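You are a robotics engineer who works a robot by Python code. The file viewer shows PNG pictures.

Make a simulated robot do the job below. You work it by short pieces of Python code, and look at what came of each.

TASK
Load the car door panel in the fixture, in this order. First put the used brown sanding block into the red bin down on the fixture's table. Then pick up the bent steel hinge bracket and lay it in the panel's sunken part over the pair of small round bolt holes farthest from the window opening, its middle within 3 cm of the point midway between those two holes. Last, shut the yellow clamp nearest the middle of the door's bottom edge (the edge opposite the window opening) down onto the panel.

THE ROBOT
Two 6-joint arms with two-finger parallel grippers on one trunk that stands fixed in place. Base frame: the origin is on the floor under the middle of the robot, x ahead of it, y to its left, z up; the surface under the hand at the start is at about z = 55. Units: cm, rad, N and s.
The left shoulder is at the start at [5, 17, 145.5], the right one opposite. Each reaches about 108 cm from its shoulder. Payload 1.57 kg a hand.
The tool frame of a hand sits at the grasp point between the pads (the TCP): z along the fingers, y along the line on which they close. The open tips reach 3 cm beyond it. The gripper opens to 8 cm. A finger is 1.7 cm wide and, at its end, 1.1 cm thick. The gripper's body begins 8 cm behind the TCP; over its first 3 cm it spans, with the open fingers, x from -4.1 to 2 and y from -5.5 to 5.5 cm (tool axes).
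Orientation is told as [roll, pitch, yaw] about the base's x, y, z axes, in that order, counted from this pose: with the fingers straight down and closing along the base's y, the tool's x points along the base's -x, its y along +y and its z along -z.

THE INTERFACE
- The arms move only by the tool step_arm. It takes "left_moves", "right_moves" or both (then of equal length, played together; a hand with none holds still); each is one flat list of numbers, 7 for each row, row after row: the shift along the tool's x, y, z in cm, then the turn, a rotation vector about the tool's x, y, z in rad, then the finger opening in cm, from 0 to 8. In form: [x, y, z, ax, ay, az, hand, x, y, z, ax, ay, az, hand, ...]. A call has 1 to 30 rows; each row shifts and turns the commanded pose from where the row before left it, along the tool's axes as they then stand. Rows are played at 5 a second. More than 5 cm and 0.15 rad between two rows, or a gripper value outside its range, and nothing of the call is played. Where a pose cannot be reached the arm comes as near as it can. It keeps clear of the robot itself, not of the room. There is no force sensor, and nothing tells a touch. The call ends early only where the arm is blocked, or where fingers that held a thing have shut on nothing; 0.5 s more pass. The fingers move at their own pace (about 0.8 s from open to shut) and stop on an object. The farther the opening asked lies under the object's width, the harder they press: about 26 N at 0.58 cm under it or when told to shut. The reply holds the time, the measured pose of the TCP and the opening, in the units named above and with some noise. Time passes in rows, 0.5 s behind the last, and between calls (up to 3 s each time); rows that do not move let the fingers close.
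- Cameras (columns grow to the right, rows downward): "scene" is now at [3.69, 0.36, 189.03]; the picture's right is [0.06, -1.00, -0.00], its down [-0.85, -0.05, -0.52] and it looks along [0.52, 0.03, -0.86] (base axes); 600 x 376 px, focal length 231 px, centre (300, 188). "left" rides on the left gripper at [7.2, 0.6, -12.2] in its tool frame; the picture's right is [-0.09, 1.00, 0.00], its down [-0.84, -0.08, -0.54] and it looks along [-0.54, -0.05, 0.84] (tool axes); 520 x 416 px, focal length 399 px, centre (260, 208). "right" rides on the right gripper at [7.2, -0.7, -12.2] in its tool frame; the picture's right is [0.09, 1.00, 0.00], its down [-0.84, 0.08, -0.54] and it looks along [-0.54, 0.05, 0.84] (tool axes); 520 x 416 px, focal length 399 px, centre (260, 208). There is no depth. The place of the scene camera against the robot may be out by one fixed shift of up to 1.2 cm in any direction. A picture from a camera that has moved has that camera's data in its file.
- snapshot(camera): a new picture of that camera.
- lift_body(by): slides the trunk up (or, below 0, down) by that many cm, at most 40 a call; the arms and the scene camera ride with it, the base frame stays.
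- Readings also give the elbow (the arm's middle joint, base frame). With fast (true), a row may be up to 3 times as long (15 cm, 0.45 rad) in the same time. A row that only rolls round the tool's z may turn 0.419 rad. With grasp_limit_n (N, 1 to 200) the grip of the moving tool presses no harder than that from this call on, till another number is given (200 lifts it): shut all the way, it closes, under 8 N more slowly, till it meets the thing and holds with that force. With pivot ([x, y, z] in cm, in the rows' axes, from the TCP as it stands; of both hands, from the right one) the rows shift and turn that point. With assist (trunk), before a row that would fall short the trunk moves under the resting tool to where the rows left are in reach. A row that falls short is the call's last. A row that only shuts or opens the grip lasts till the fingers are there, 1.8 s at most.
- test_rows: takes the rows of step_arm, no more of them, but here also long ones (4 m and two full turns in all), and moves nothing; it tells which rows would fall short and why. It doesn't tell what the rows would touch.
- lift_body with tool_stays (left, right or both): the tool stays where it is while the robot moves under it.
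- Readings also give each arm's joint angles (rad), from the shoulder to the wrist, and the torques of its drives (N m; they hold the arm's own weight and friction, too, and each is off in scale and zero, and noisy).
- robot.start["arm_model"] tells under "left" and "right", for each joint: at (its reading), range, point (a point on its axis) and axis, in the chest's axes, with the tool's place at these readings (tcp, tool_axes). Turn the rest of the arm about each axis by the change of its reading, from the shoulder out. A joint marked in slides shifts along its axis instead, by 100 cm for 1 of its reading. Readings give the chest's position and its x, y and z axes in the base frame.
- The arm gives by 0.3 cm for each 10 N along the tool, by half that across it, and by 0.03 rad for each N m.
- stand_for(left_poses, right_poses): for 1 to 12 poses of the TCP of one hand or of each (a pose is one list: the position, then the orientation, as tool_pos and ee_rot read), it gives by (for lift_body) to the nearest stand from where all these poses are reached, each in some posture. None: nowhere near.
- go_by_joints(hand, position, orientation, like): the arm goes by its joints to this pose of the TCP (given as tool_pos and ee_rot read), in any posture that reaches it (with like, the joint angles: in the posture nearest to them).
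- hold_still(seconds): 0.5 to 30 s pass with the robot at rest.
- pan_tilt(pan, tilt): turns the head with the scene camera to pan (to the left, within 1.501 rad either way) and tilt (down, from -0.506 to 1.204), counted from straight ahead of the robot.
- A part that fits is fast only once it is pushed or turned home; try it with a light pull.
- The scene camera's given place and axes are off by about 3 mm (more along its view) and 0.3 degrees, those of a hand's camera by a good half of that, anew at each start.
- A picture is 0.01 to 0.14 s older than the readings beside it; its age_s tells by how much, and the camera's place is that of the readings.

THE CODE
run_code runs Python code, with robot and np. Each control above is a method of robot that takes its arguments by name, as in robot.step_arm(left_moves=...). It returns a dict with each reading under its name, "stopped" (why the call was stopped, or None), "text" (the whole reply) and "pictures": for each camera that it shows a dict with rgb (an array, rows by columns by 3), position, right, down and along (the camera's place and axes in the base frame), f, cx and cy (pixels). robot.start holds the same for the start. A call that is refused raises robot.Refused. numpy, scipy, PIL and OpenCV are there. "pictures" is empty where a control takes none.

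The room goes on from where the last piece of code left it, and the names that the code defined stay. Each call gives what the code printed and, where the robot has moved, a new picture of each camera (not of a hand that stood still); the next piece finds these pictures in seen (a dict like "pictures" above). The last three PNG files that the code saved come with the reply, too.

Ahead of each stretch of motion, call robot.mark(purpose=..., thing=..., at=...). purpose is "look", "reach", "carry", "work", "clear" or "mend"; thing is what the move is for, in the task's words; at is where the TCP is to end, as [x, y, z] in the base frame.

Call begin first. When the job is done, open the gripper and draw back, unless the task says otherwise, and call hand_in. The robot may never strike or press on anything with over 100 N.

Request:
begin()

```text
The code runs in /workdir/runs/start0.
clock: 0.0
left_tool_pos: [79.36, 17.01, 123.43]
left_ee_rot: [0.001, 0.003, 0.0]
left_grip_width: 8.01
left_joint angles: [0.0, 0.0, 0.148, 0.194, 0.0, -1.571, 0.0]
left_joint torques: [0.01, 0.06, -0.23, -0.24, 0.0, -0.01, 0.0]
left_elbow: [69.14, 17.08, 145.33]
right_tool_pos: [60.17, -52.97, 123.28]
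right_ee_rot: [0.0, 0.001, 0.0]
right_grip_width: 8.0
right_joint angles: [0.578, 0.0, 0.112, 0.145, 0.0, -1.571, -0.579]
right_joint torques: [0.09, 0.08, 0.08, -0.27, -0.03, -0.02, 0.01]
right_elbow: [51.68, -47.61, 145.39]
trunk travel left (down, up): [-96.0, 1.0]
chest position: [0.22, -0.17, 145.51]
chest axes: [[1.0, 0.0004, -0.0015], [-0.0004, 1.0, 0.0005], [0.0015, -0.0005, 1.0]]
head pan, tilt: [0.063, 1.026]
at 0 s; pictures: scene, right, left
```

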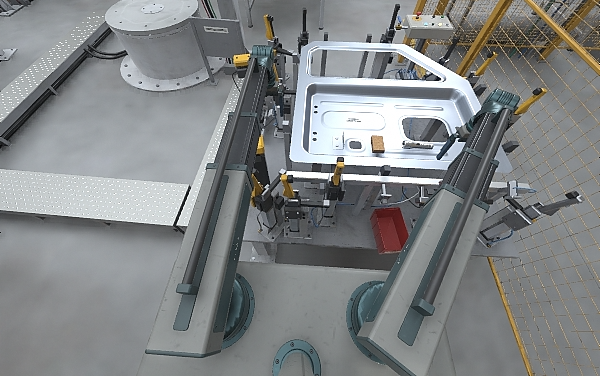

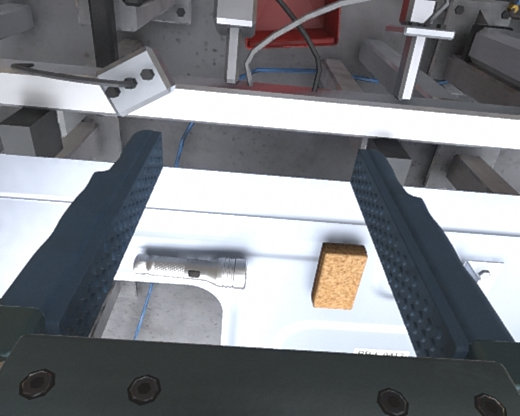

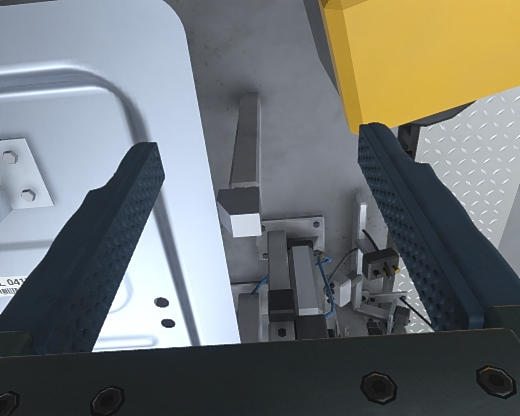

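```python
from PIL import Image
import json
S=robot.start
print(S.keys())
print(json.dumps(S['arm_model'],default=lambda o:np.array(o).tolist()))
for k,p in S['pictures'].items():
    print(k,{a:(np.round(b,3).tolist() if a!='rgb' else b.shape) for a,b in p.items()})
def up(p,name,box=None,s=3):
    im=Image.fromarray(np.asarray(p['rgb']).astype(np.uint8))
    if box: im=im.crop(box)
    im=im.resize((int(im.width*s),int(im.height*s)),Image.LANCZOS); im.save(name)
up(S['pictures']['scene'],'a.png',(220,0,600,280),4)
up(S['pictures']['right'],'b.png',None,2.5)
up(S['pictures']['left'],'c.png',None,2.5)
```

```text
dict_keys(['stopped', 'text', 'clock', 'left_tool_pos', 'left_ee_rot', 'left_grip_width', 'left_joint angles', 'left_joint torques', 'left_elbow', 'right_tool_pos', 'right_ee_rot', 'right_grip_width', 'right_joint angles', 'right_joint torques', 'right_elbow', 'trunk travel left (down, up)', 'chest position', 'chest axes', 'head pan, tilt', 'pictures', 'arm_model'])
{"left": {"at": [0.0, 0.00017, 0.14783, 0.19408, 0.0, -1.57045, 0.0], "range": [[-1.8675, 1.8675], [0.0, 0.0], [0.0, 0.24435], [0.0, 0.24435], [-2.86234, 2.86234], [-2.00713, 2.00713], [-3.00197, 3.00197]], "point": [[4.8, 17.07, -10.93], [4.78, 17.08, 0.07], [47.56, 17.08, 0.13], [68.96, 17.08, 0.17], [68.96, 17.08, 0.17], [78.96, 17.08, 0.18], [78.98, 17.08, -6.32]], "axis": [[-0.0015, 0.0005, 1.0], [0.0, 0.0, 0.0], [1.0, 0.0, 0.0015], [1.0, 0.0, 0.0015], [-1.0, 0.0, -0.0015], [0.0, -1.0, 0.0005], [-0.0019, 0.0005, 1.0]], "slides": [false, false, true, true, false, false, false], "tcp": [79.01, 17.07, -21.82], "tool_axes": [[-1.0, 0.0, -0.0019], [0.0, 1.0, -0.0005], [0.0019, -0.0005, -1.0]]}, "right": {"at": [0.57823, 0.00017, 0.11153, 0.14434, 0.00017, -1.57045, -0.57875], "range": [[-1.8675, 1.8675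], [0.0, 0.0], [0.0, 0.24435], [0.0, 0.24435], [-2.86234, 2.86234], [-2.00713, 2.00713], [-3.00197, 3.00197]], "point": [[4.8, -16.93, -10.91], [4.78, -16.92, 0.09], [37.57, -38.32, 0.15], [51.34, -47.31, 0.18], [51.34, -47.31, 0.18], [59.71, -52.78, 0.19], [59.72, -52.78, -6.31]], "axis": [[0.0015, -0.0005, -1.0], [0.0, 0.0, 0.0], [0.8374, -0.5466, 0.0016], [0.8374, -0.5466, 0.0016], [0.8374, -0.5466, 0.0016], [-0.5466, -0.8374, -0.0006], [0.002, -0.0006, -1.0]], "slides": [false, false, true, true, false, false, false], "tcp": [59.75, -52.79, -21.81], "tool_axes": [[-1.0, -0.0004, -0.002], [-0.0005, 1.0, -0.0006], [0.002, -0.0006, -1.0]]}}
scene {'position': [3.69, 0.36, 189.03], 'right': [0.063, -0.998, -0.001], 'down': [-0.855, -0.054, -0.516], 'along': [0.515, 0.033, -0.856], 'f': 231.2, 'cx': 300.0, 'cy': 188.0, 'age_s': 0.048, 'rgb': (376, 600, 3)}
right {'position': [52.82, -53.53, 135.51], 'right': [-0.092, 0.996, 0.001], 'down': [0.837, 0.077, 0.542], 'along': [0.54, 0.051, -0.84], 'f': 399.3, 'cx': 260.0, 'cy': 208.0, 'age_s': 0.031, 'rgb': (416, 520, 3)}
left {'position': [72.27, 17.44, 135.54], 'right': [0.092, 0.996, 0.001], 'down': [0.838, -0.078, 0.541], 'along': [0.538, -0.049, -0.841], 'f': 399.3, 'cx': 260.0, 'cy': 208.0, 'age_s': 0.038, 'rgb': (416, 520, 3)}
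at 0 s; pictures: a.png, b.png, c.png
```

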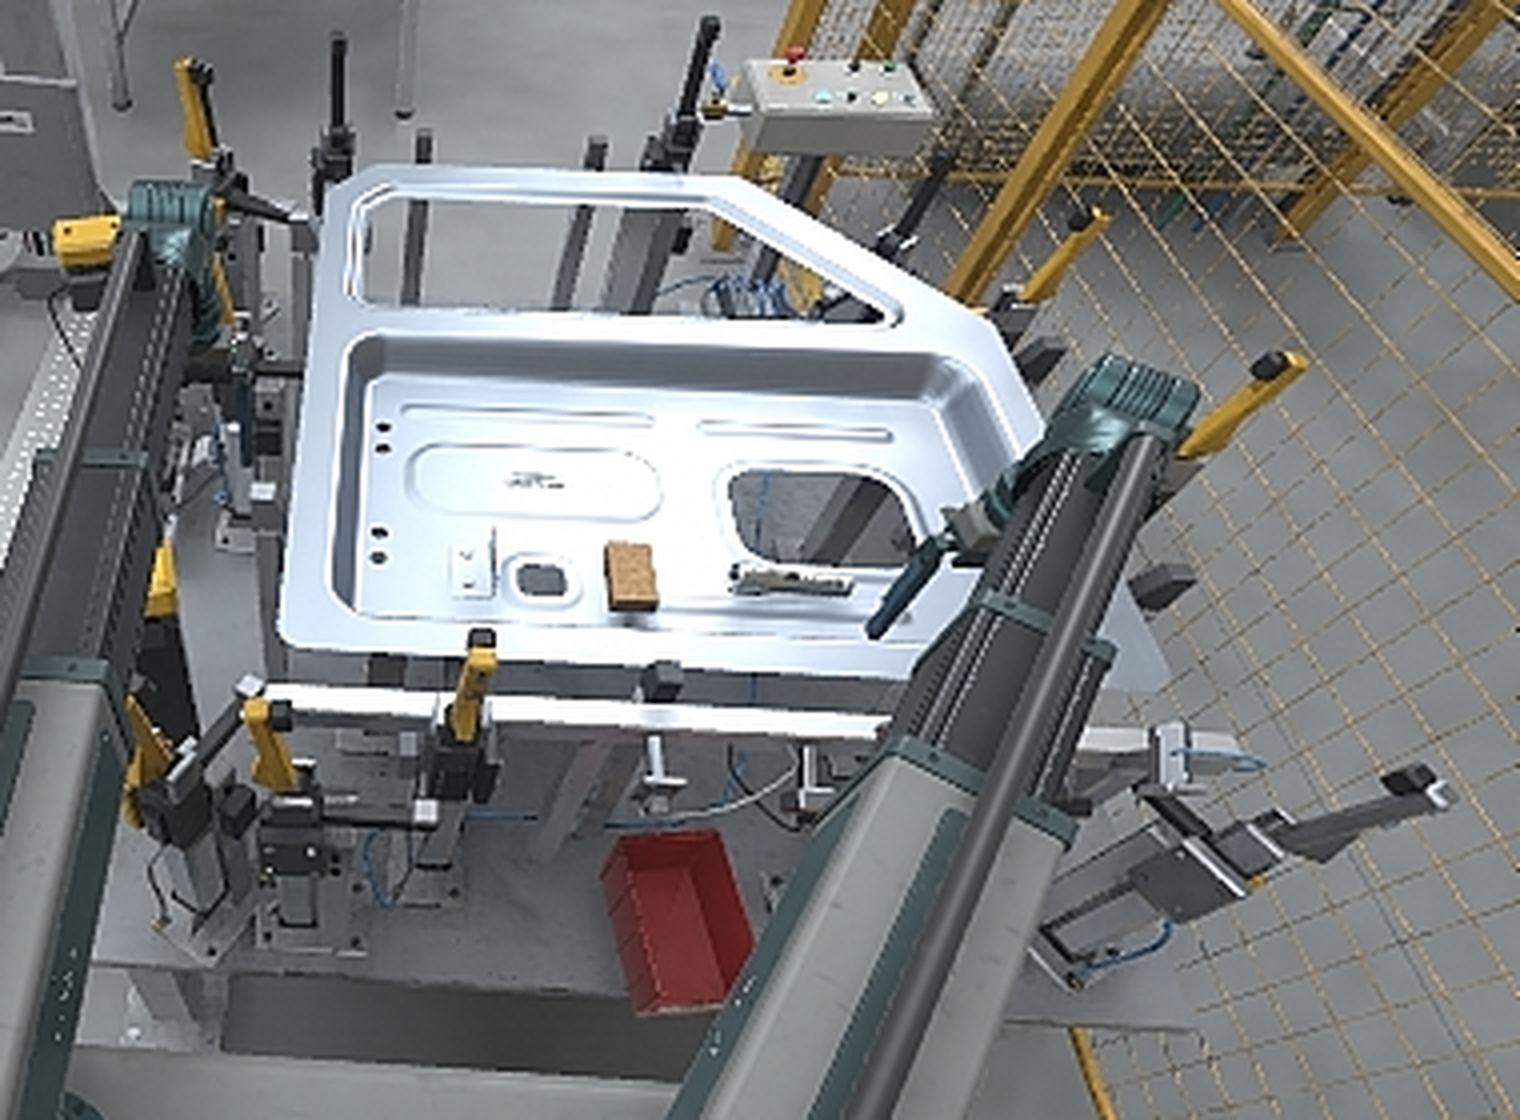

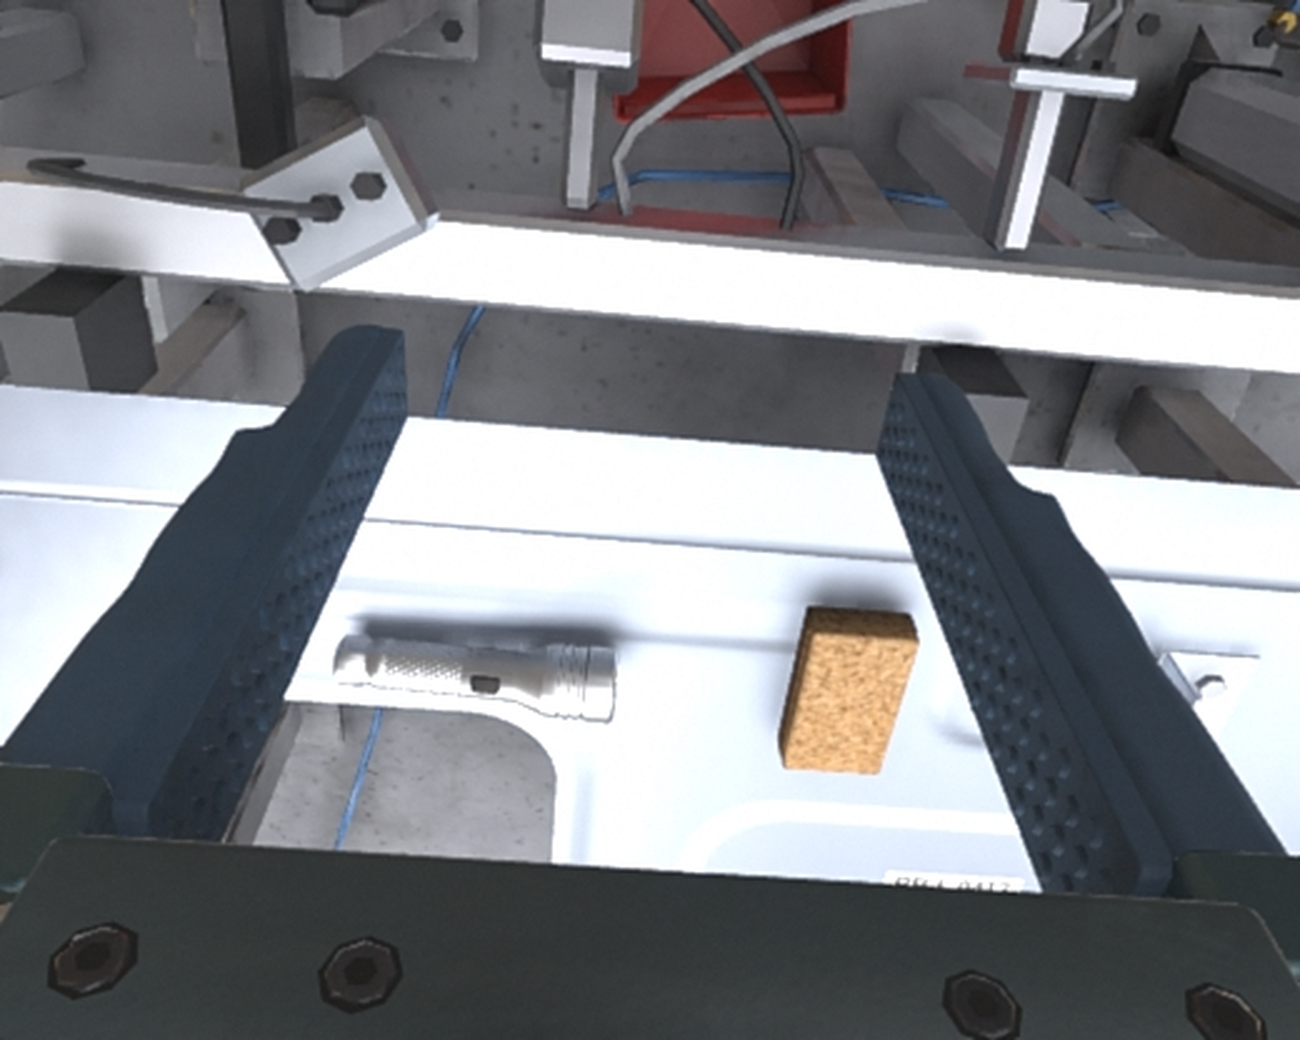

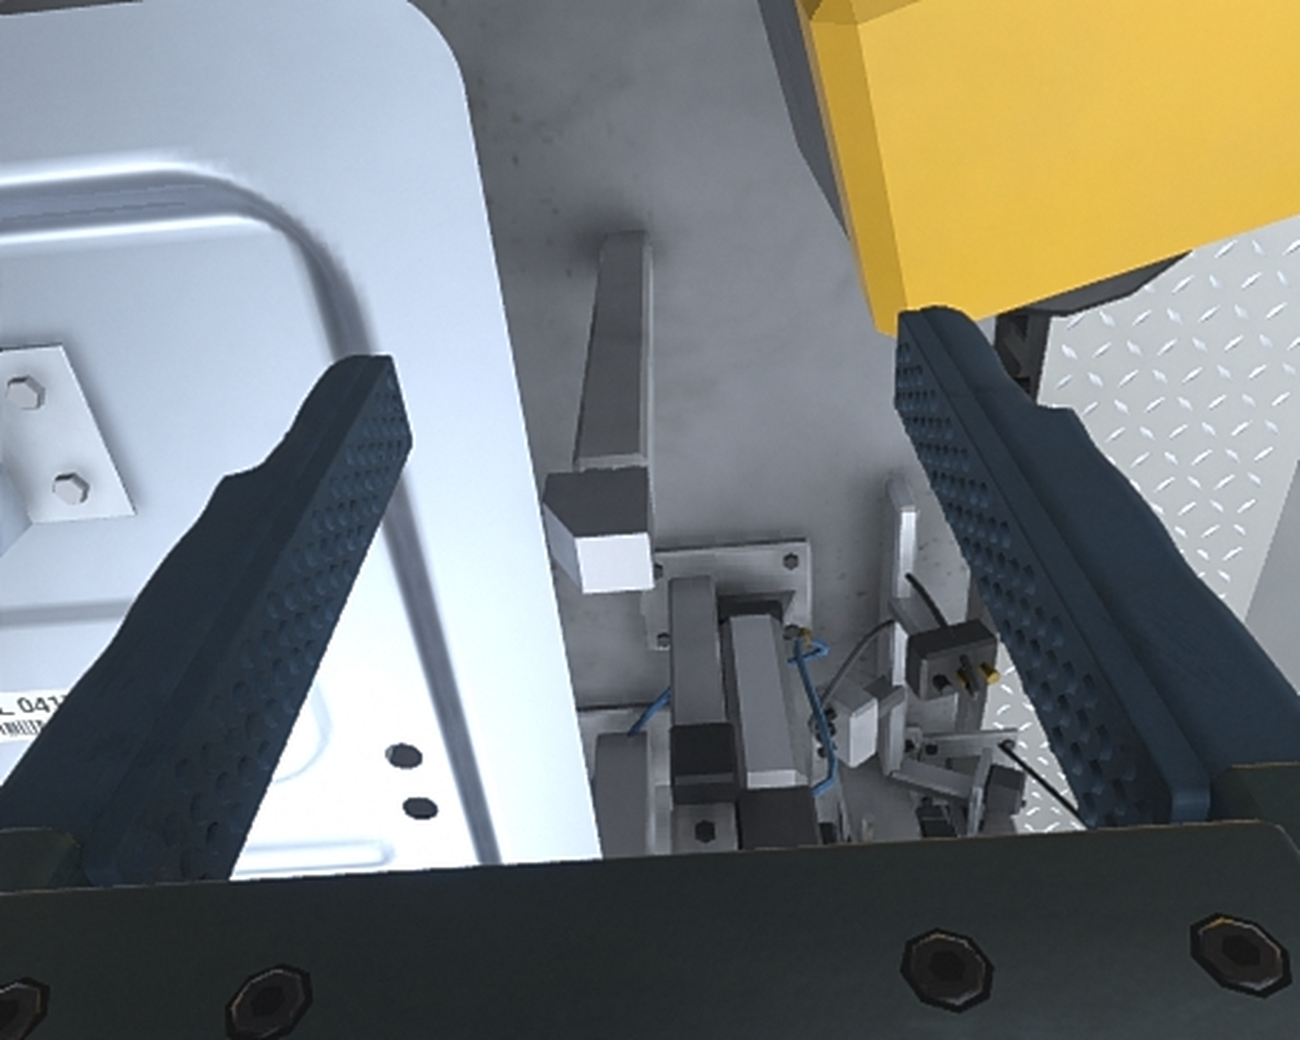

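```python
from PIL import ImageDraw
def ray(p,u,v):
    d=np.array(p['along'])+np.array(p['right'])*(u-p['cx'])/p['f']+np.array(p['down'])*(v-p['cy'])/p['f']
    return np.array(p['position'],float),d/np.linalg.norm(d)
def tri(*obs):
    A=np.zeros((3,3));b=np.zeros(3);R=[]
    for p,u,v in obs:
        o,d=ray(p,u,v);M=np.eye(3)-np.outer(d,d);A+=M;b+=M@o;R.append((o,M))
    x=np.linalg.solve(A,b)
    return np.round(x,2),[round(float(np.linalg.norm(M@(x-o))),2) for o,M in R]
def onz(p,u,v,z):
    o,d=ray(p,u,v);return np.round(o+d*(z-o[2])/d[2],2)
def proj(p,X):
    d=np.array(X,float)-np.array(p['position']);z=d@np.array(p['along'])
    return np.array([p['cx']+p['f']*(d@np.array(p['right']))/z,p['cy']+p['f']*(d@np.array(p['down']))/z])
def zoom(p,name,box,s,step=10,pts=(),gamma=1.0):
    a=np.asarray(p['rgb']).astype(float)
    a=(255*(a/255)**gamma).clip(0,255).astype(np.uint8)
    im=Image.fromarray(a).crop(box)
    im=im.resize((int(im.width*s),int(im.height*s)),Image.BICUBIC)
    d=ImageDraw.Draw(im)
    for u in range((box[0]//step+1)*step,box[2],step):
        x=(u-box[0])*s; d.line([(x,0),(x,8)],fill=(255,0,0)); d.text((x+2,8),str(u),fill=(255,0,0))
    for v in range((box[1]//step+1)*step,box[3],step):
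        y=(v-box[1])*s; d.line([(0,y),(8,y)],fill=(255,0,0)); d.text((10,y-5),str(v),fill=(255,0,0))
    for X in pts:
        u,v=proj(p,X); x=(u-box[0])*s;y=(v-box[1])*s
        d.ellipse([x-3,y-3,x+3,y+3],outline=(0,255,0))
    im.save(name)
P0=S['pictures']
def avg(cam,n=8):
    ps=[robot.snapshot(camera=cam)['pictures'][cam] for i in range(n)]
    q=dict(ps[-1]); q['rgb']=np.mean([np.asarray(p['rgb'],float) for p in ps],0)
    for k in ['position','right','down','along']: q[k]=np.mean([p[k] for p in ps],0)
    return q
r=robot.snapshot(camera='scene'); print(r['text'])
sc0=avg('scene')
print(robot.snapshot(camera='scene')['text'])
zoom(sc0,'a.png',(285,100,405,200),11,gamma=1.5)
zoom(sc0,'b.png',(240,140,360,250),11,gamma=0.8)
zoom(sc0,'c.png',(340,160,460,270),11,gamma=0.8)
```

```text
taken
taken
at 0 s; pictures: a.png, b.png, c.png
```

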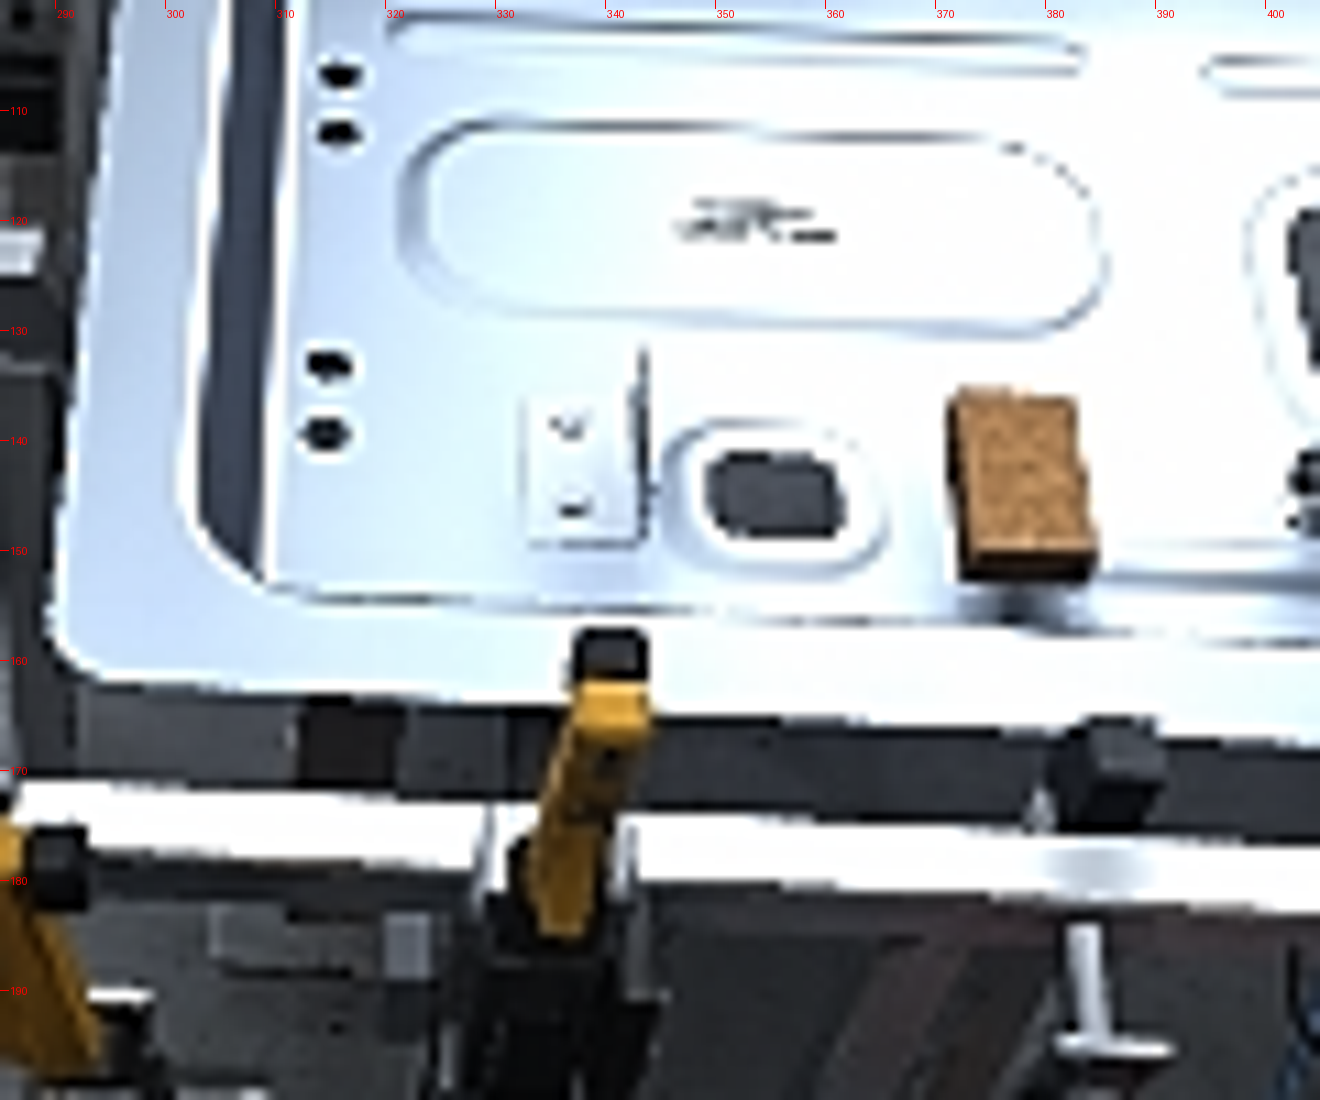

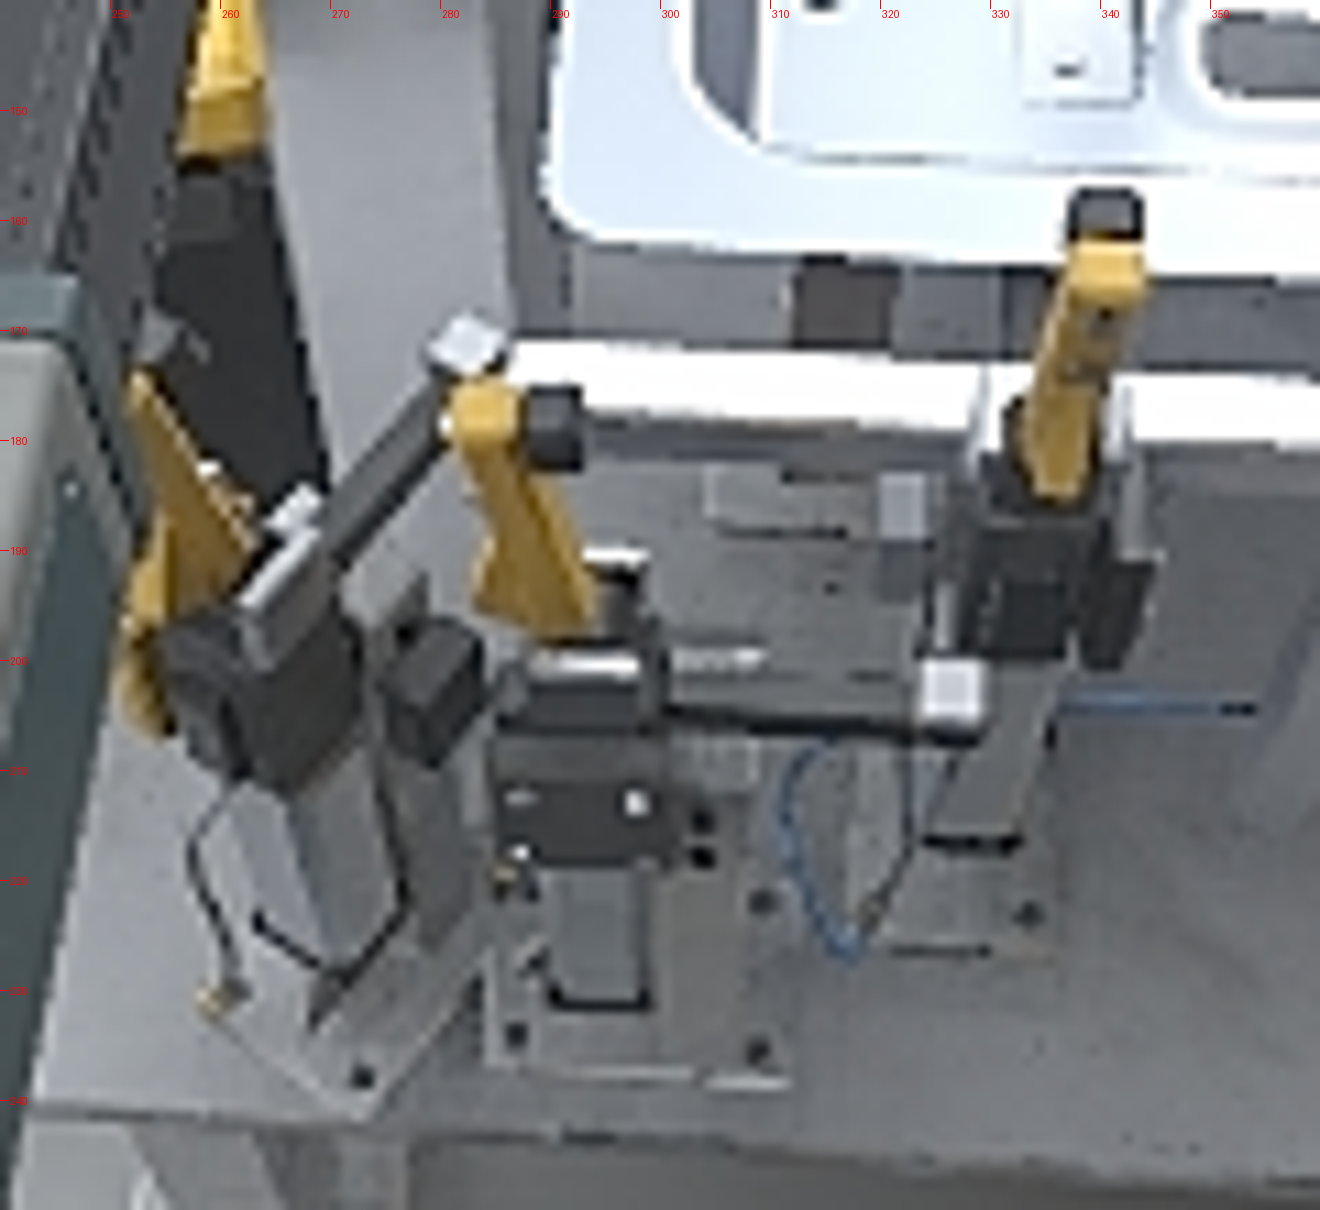

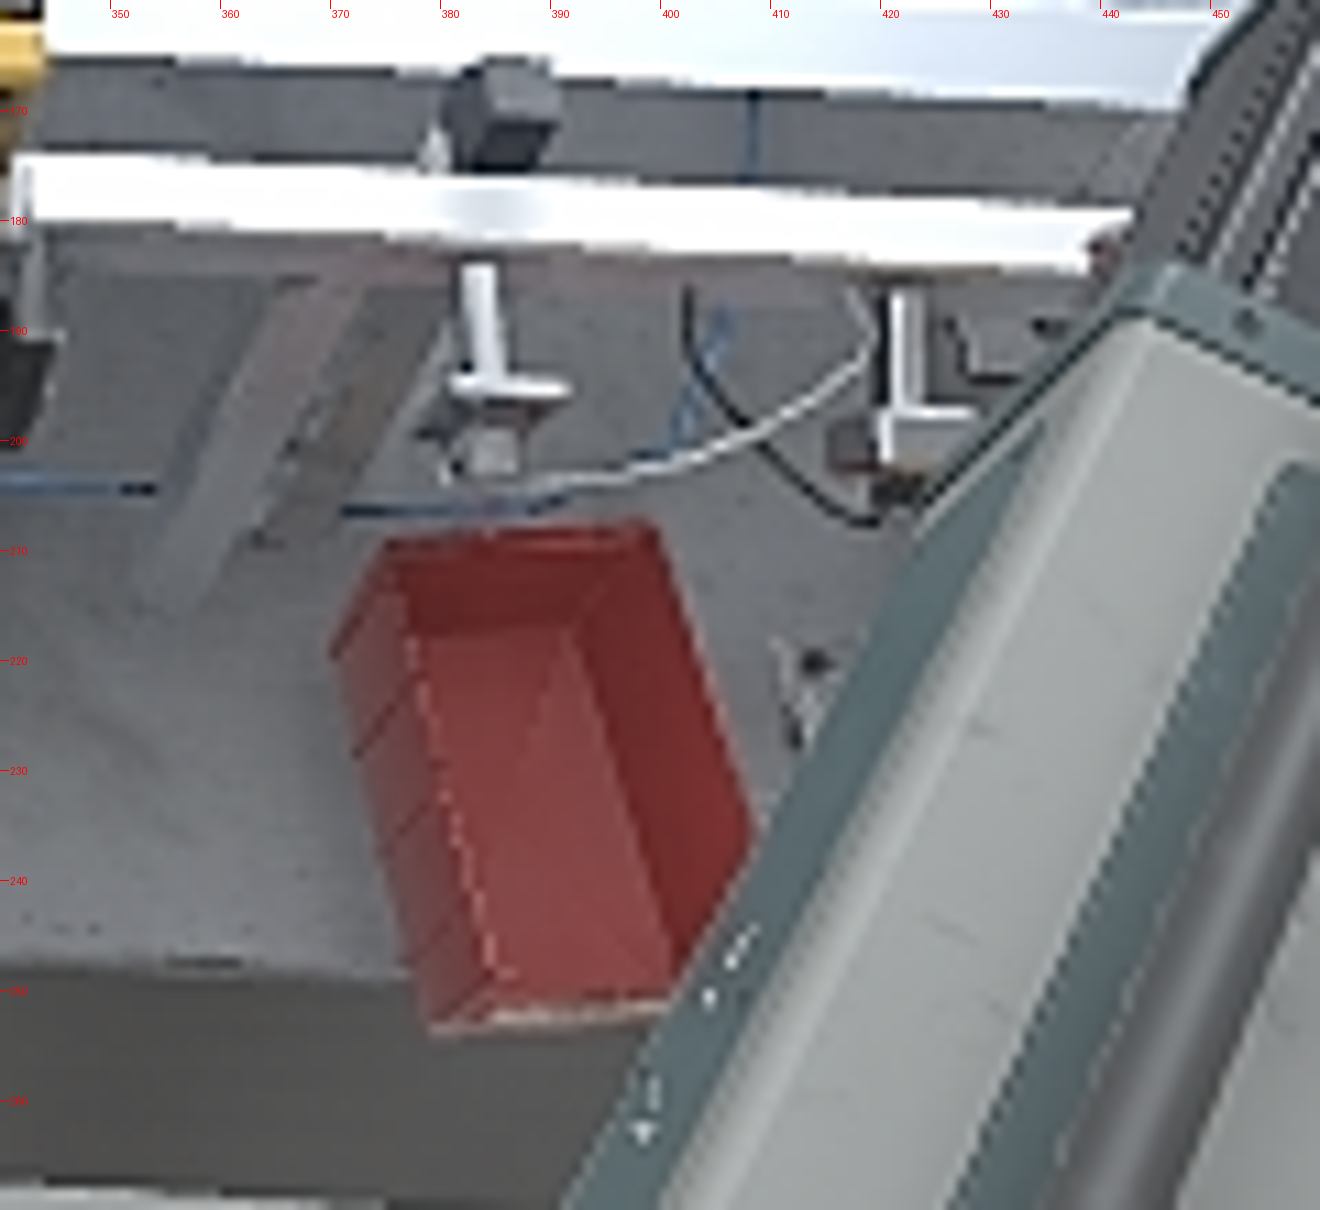

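```python
R0=avg('right');L0=avg('left')
zoom(R0,'a.png',(290,220,520,330),6)
zoom(L0,'b.png',(0,110,270,350),5)
zoom(R0,'c.png',(190,0,480,190),5,gamma=0.8)
```

```text
at 0 s; pictures: a.png, b.png, c.png
```

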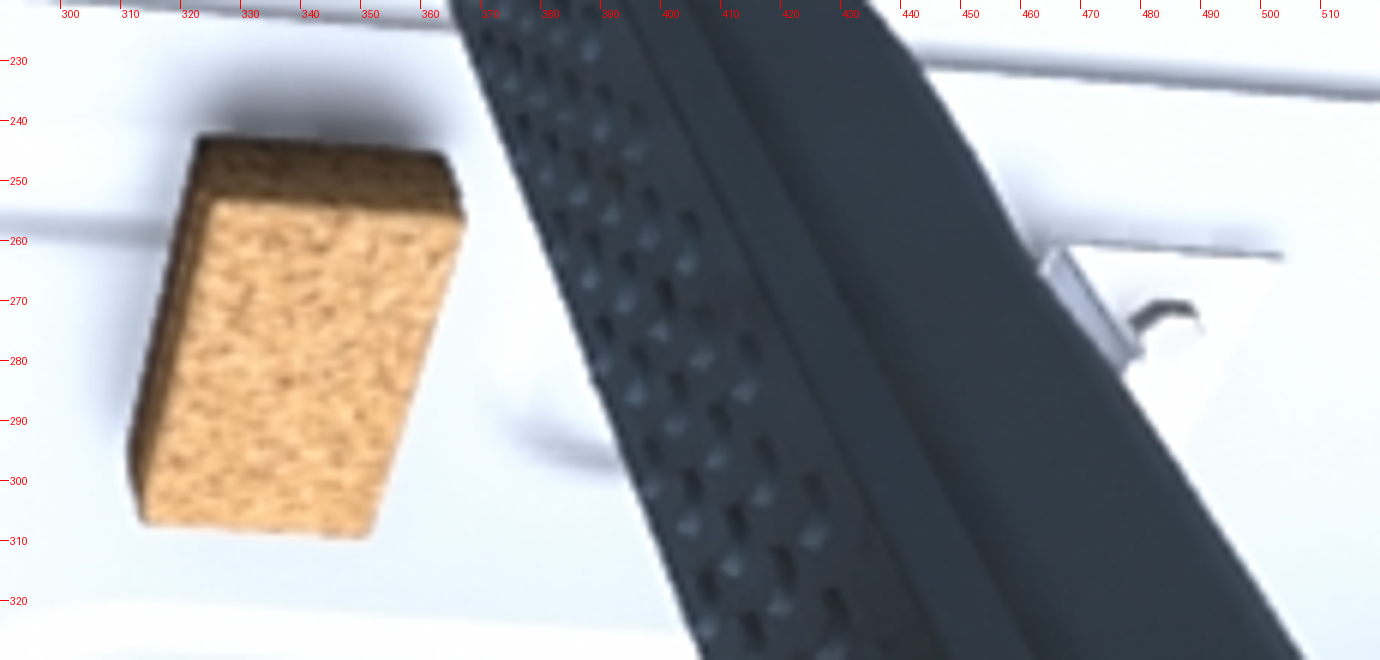

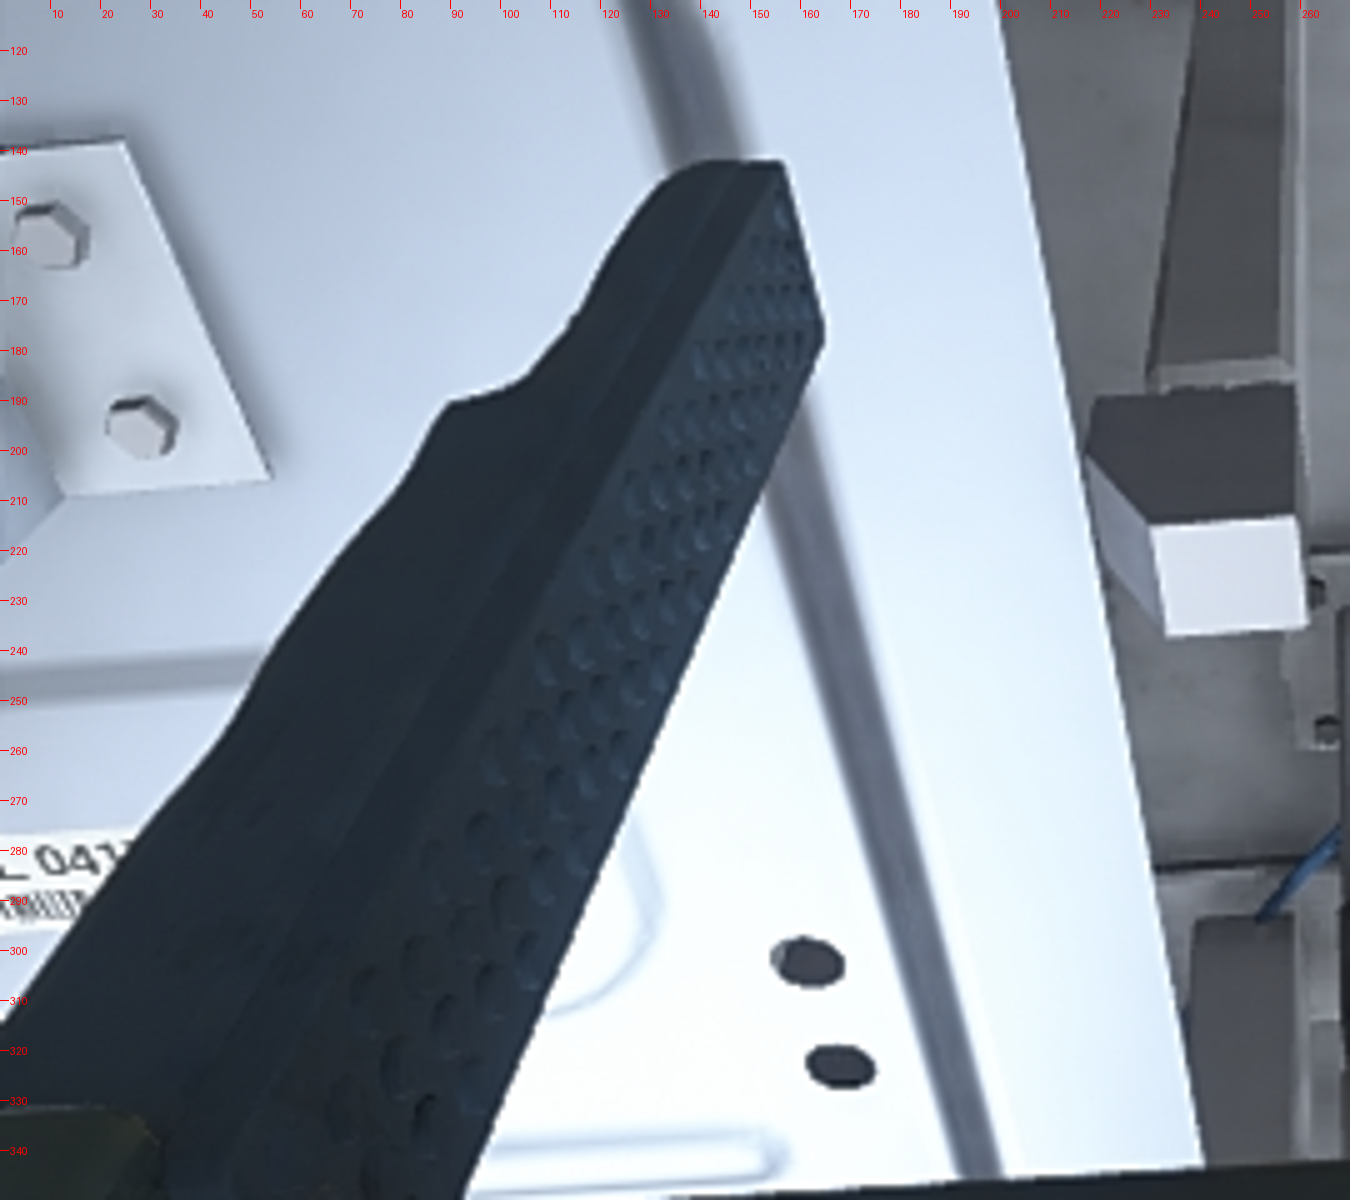

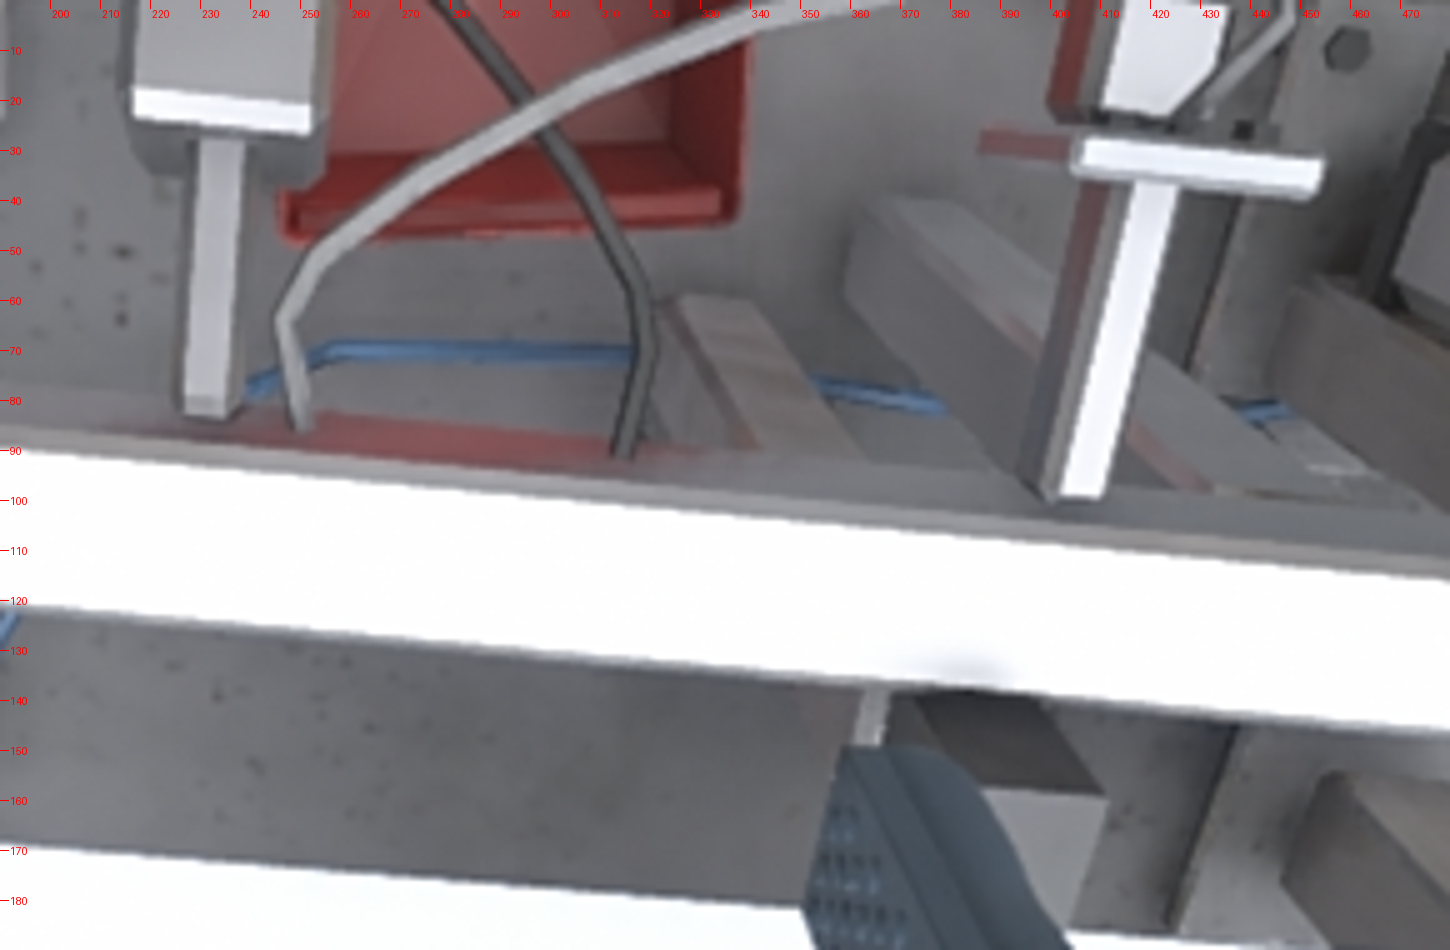

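```python
print('bolt near',tri((L0,10,157.5),(R0,485,275)),tri((L0,10,157.5),(R0,485,275),(sc0,337,145)))
print('brk corner',tri((L0,25,138.5),(R0,503.7,263)),tri((L0,25,138.5),(R0,503.7,263),(sc0,333,149)))
print('bolt far',tri((L0,27.7,196),(sc0,336.6,138)))
print('holes far',tri((L0,161.5,302.3),(sc0,315.8,112)),tri((L0,168,323.2),(sc0,315.9,106.8)))
print('block top')
for a,b in [((325,253),(384.7,150.2)),((367.5,256),(373,149.8)),((351.5,309.8),(372,135.3)),((313.8,307),(382.7,136))]:
    print(tri((R0,*a),(sc0,*b)))
print('bin top far',tri((R0,246,48),(sc0,399.5,207.3)),tri((R0,338,44),(sc0,375,209)))
print('bin floor far',onz(sc0,392,216.5,55),onz(sc0,370,219.5,55),onz(sc0,379,254,55),onz(R0,323,28,55))
print('T sensor',tri((R0,454,35),(sc0,381,194.7)),tri((R0,406,30),(sc0,391.5,195.3)),tri((R0,406,99),(sc0,383.5,184)))
print('sensor2',tri((R0,252,24),(sc0,420,197.5)),tri((R0,232,81),(sc0,422.5,186.5)))
print('locator', tri((R0,411,159),(sc0,383.5,170.5)))
print('left locator',tri((L0,230,215),(sc0,288.5,125)))
```

```text
bolt near (array([ 90.96, -15.61,  90.09]), [0.01, 0.01]) (array([ 91.27, -15.2 ,  90.47]), [0.47, 0.63, 0.99])
brk corner (array([ 88.94, -13.17,  89.4 ]), [0.01, 0.01]) (array([ 89.17, -12.89,  89.7 ]), [0.33, 0.47, 0.73])
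bolt far (array([ 95.6 , -14.24,  92.37]), [0.22, 0.22])
holes far (array([116.67,  -2.03,  91.65]), [0.39, 0.39]) (array([121.37,  -2.  ,  91.67]), [0.37, 0.37])
block top
(array([ 89.03, -40.68,  90.94]), [0.62, 0.62])
(array([ 89.1 , -34.37,  90.78]), [0.58, 0.58])
(array([ 99.54, -34.62,  91.35]), [0.46, 0.46])
(array([ 99.48, -40.67,  91.29]), [0.43, 0.43])
bin top far (array([ 66.68, -54.08,  67.66]), [0.65, 0.65]) (array([ 64.66, -39.57,  67.78]), [0.56, 0.56])
bin floor far [ 67.06 -53.64  55.  ] [ 64.14 -39.62  55.  ] [ 42.8 -42.8  55. ] [ 63.81 -40.65  55.  ]
T sensor (array([ 58.38, -34.21,  94.96]), [0.64, 0.64]) (array([ 58.3 , -38.97,  95.18]), [0.6, 0.6]) (array([ 65.17, -36.51,  93.73]), [0.64, 0.64])
sensor2 (array([ 59.39, -53.34,  92.87]), [0.58, 0.58]) (array([ 64.75, -54.97,  94.18]), [0.59, 0.59])
locator (array([ 70.23, -35.8 ,  97.77]), [0.64, 0.64])
left locator (array([ 94.58,  12.29, 101.67]), [0.08, 0.08])
at 0 s; pictures: none, as the robot has not moved
```

```python
from scipy.optimize import least_squares
from scipy.spatial.transform import Rotation as Rot
corr=[[(L0,10,157.5),(R0,485,275),(sc0,337,145)],
[(L0,25,138.5),(R0,503.7,263),(sc0,333,149)],
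[(L0,27.7,196),(sc0,336.6,138)],
[(L0,161.5,302.3),(sc0,315.8,112)],[(L0,168,323.2),(sc0,315.9,106.8)],
[(R0,325,253),(sc0,384.7,150.2)],[(R0,367.5,256),(sc0,373,149.8)],[(R0,351.5,309.8),(sc0,372,135.3)],[(R0,313.8,307),(sc0,382.7,136)],
[(R0,246,48),(sc0,399.5,207.3)],[(R0,338,44),(sc0,375,209)],
[(R0,454,35),(sc0,381,194.7)],[(R0,406,30),(sc0,391.5,195.3)],[(L0,230,215),(sc0,288.5,125)]]
def sh(p,s):
    q=dict(p);q['position']=np.array(p['position'])+s;return q
def res(s):
    out=[]
    for c in corr:
        cc=[(sh(p,s) if p is sc0 else p,u,v) for p,u,v in c]
        A=np.zeros((3,3));b=np.zeros(3)
        for p,u,v in cc:
            o,d=ray(p,u,v);M=np.eye(3)-np.outer(d,d);A+=M;b+=M@o
        x=np.linalg.solve(A,b)
        for p,u,v in cc:
            o,d=ray(p,u,v);out+=list((np.eye(3)-np.outer(d,d))@(x-o))
    return np.r_[out,0.15*s]
f=least_squares(res,np.zeros(3));print(f.x,np.abs(f.fun).max())
SH=f.x
s0=sh(sc0,SH)
for c in corr: print(tri(*[(s0 if p is sc0 else p,u,v) for p,u,v in c]))
zoom(sc0,'a.png',(130,30,300,376),4,gamma=0.8)
zoom(sc0,'b.png',(340,70,600,376),4.5,gamma=0.8)
```

```text
[-0.89254665 -0.75609117 -0.54948401] 0.1471841661561389
(array([ 91.02, -15.55,  90.18]), [0.08, 0.14, 0.2])
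(array([ 88.92, -13.24,  89.4 ]), [0.06, 0.05, 0.09])
(array([ 96.34, -15.35,  90.48]), [0.06, 0.06])
(array([118.74,  -2.94,  89.06]), [0.0, 0.0])
(array([123.51,  -2.88,  89.18]), [0.06, 0.06])
(array([ 87.79, -41.02,  91.61]), [0.07, 0.07])
(array([ 87.95, -34.81,  91.36]), [0.04, 0.04])
(array([ 98.06, -35.06,  92.09]), [0.03, 0.03])
(array([ 97.87, -41.  ,  92.17]), [0.06, 0.06])
(array([ 66.26, -54.45,  67.23]), [0.04, 0.04])
(array([ 64.14, -39.9 ,  67.66]), [0.07, 0.07])
(array([ 57.84, -34.57,  94.9 ]), [0.01, 0.01])
(array([ 57.77, -39.3 ,  95.06]), [0.03, 0.03])
(array([96.71, 11.85, 98.31]), [0.01, 0.01])
at 0 s; pictures: a.png, b.png
```

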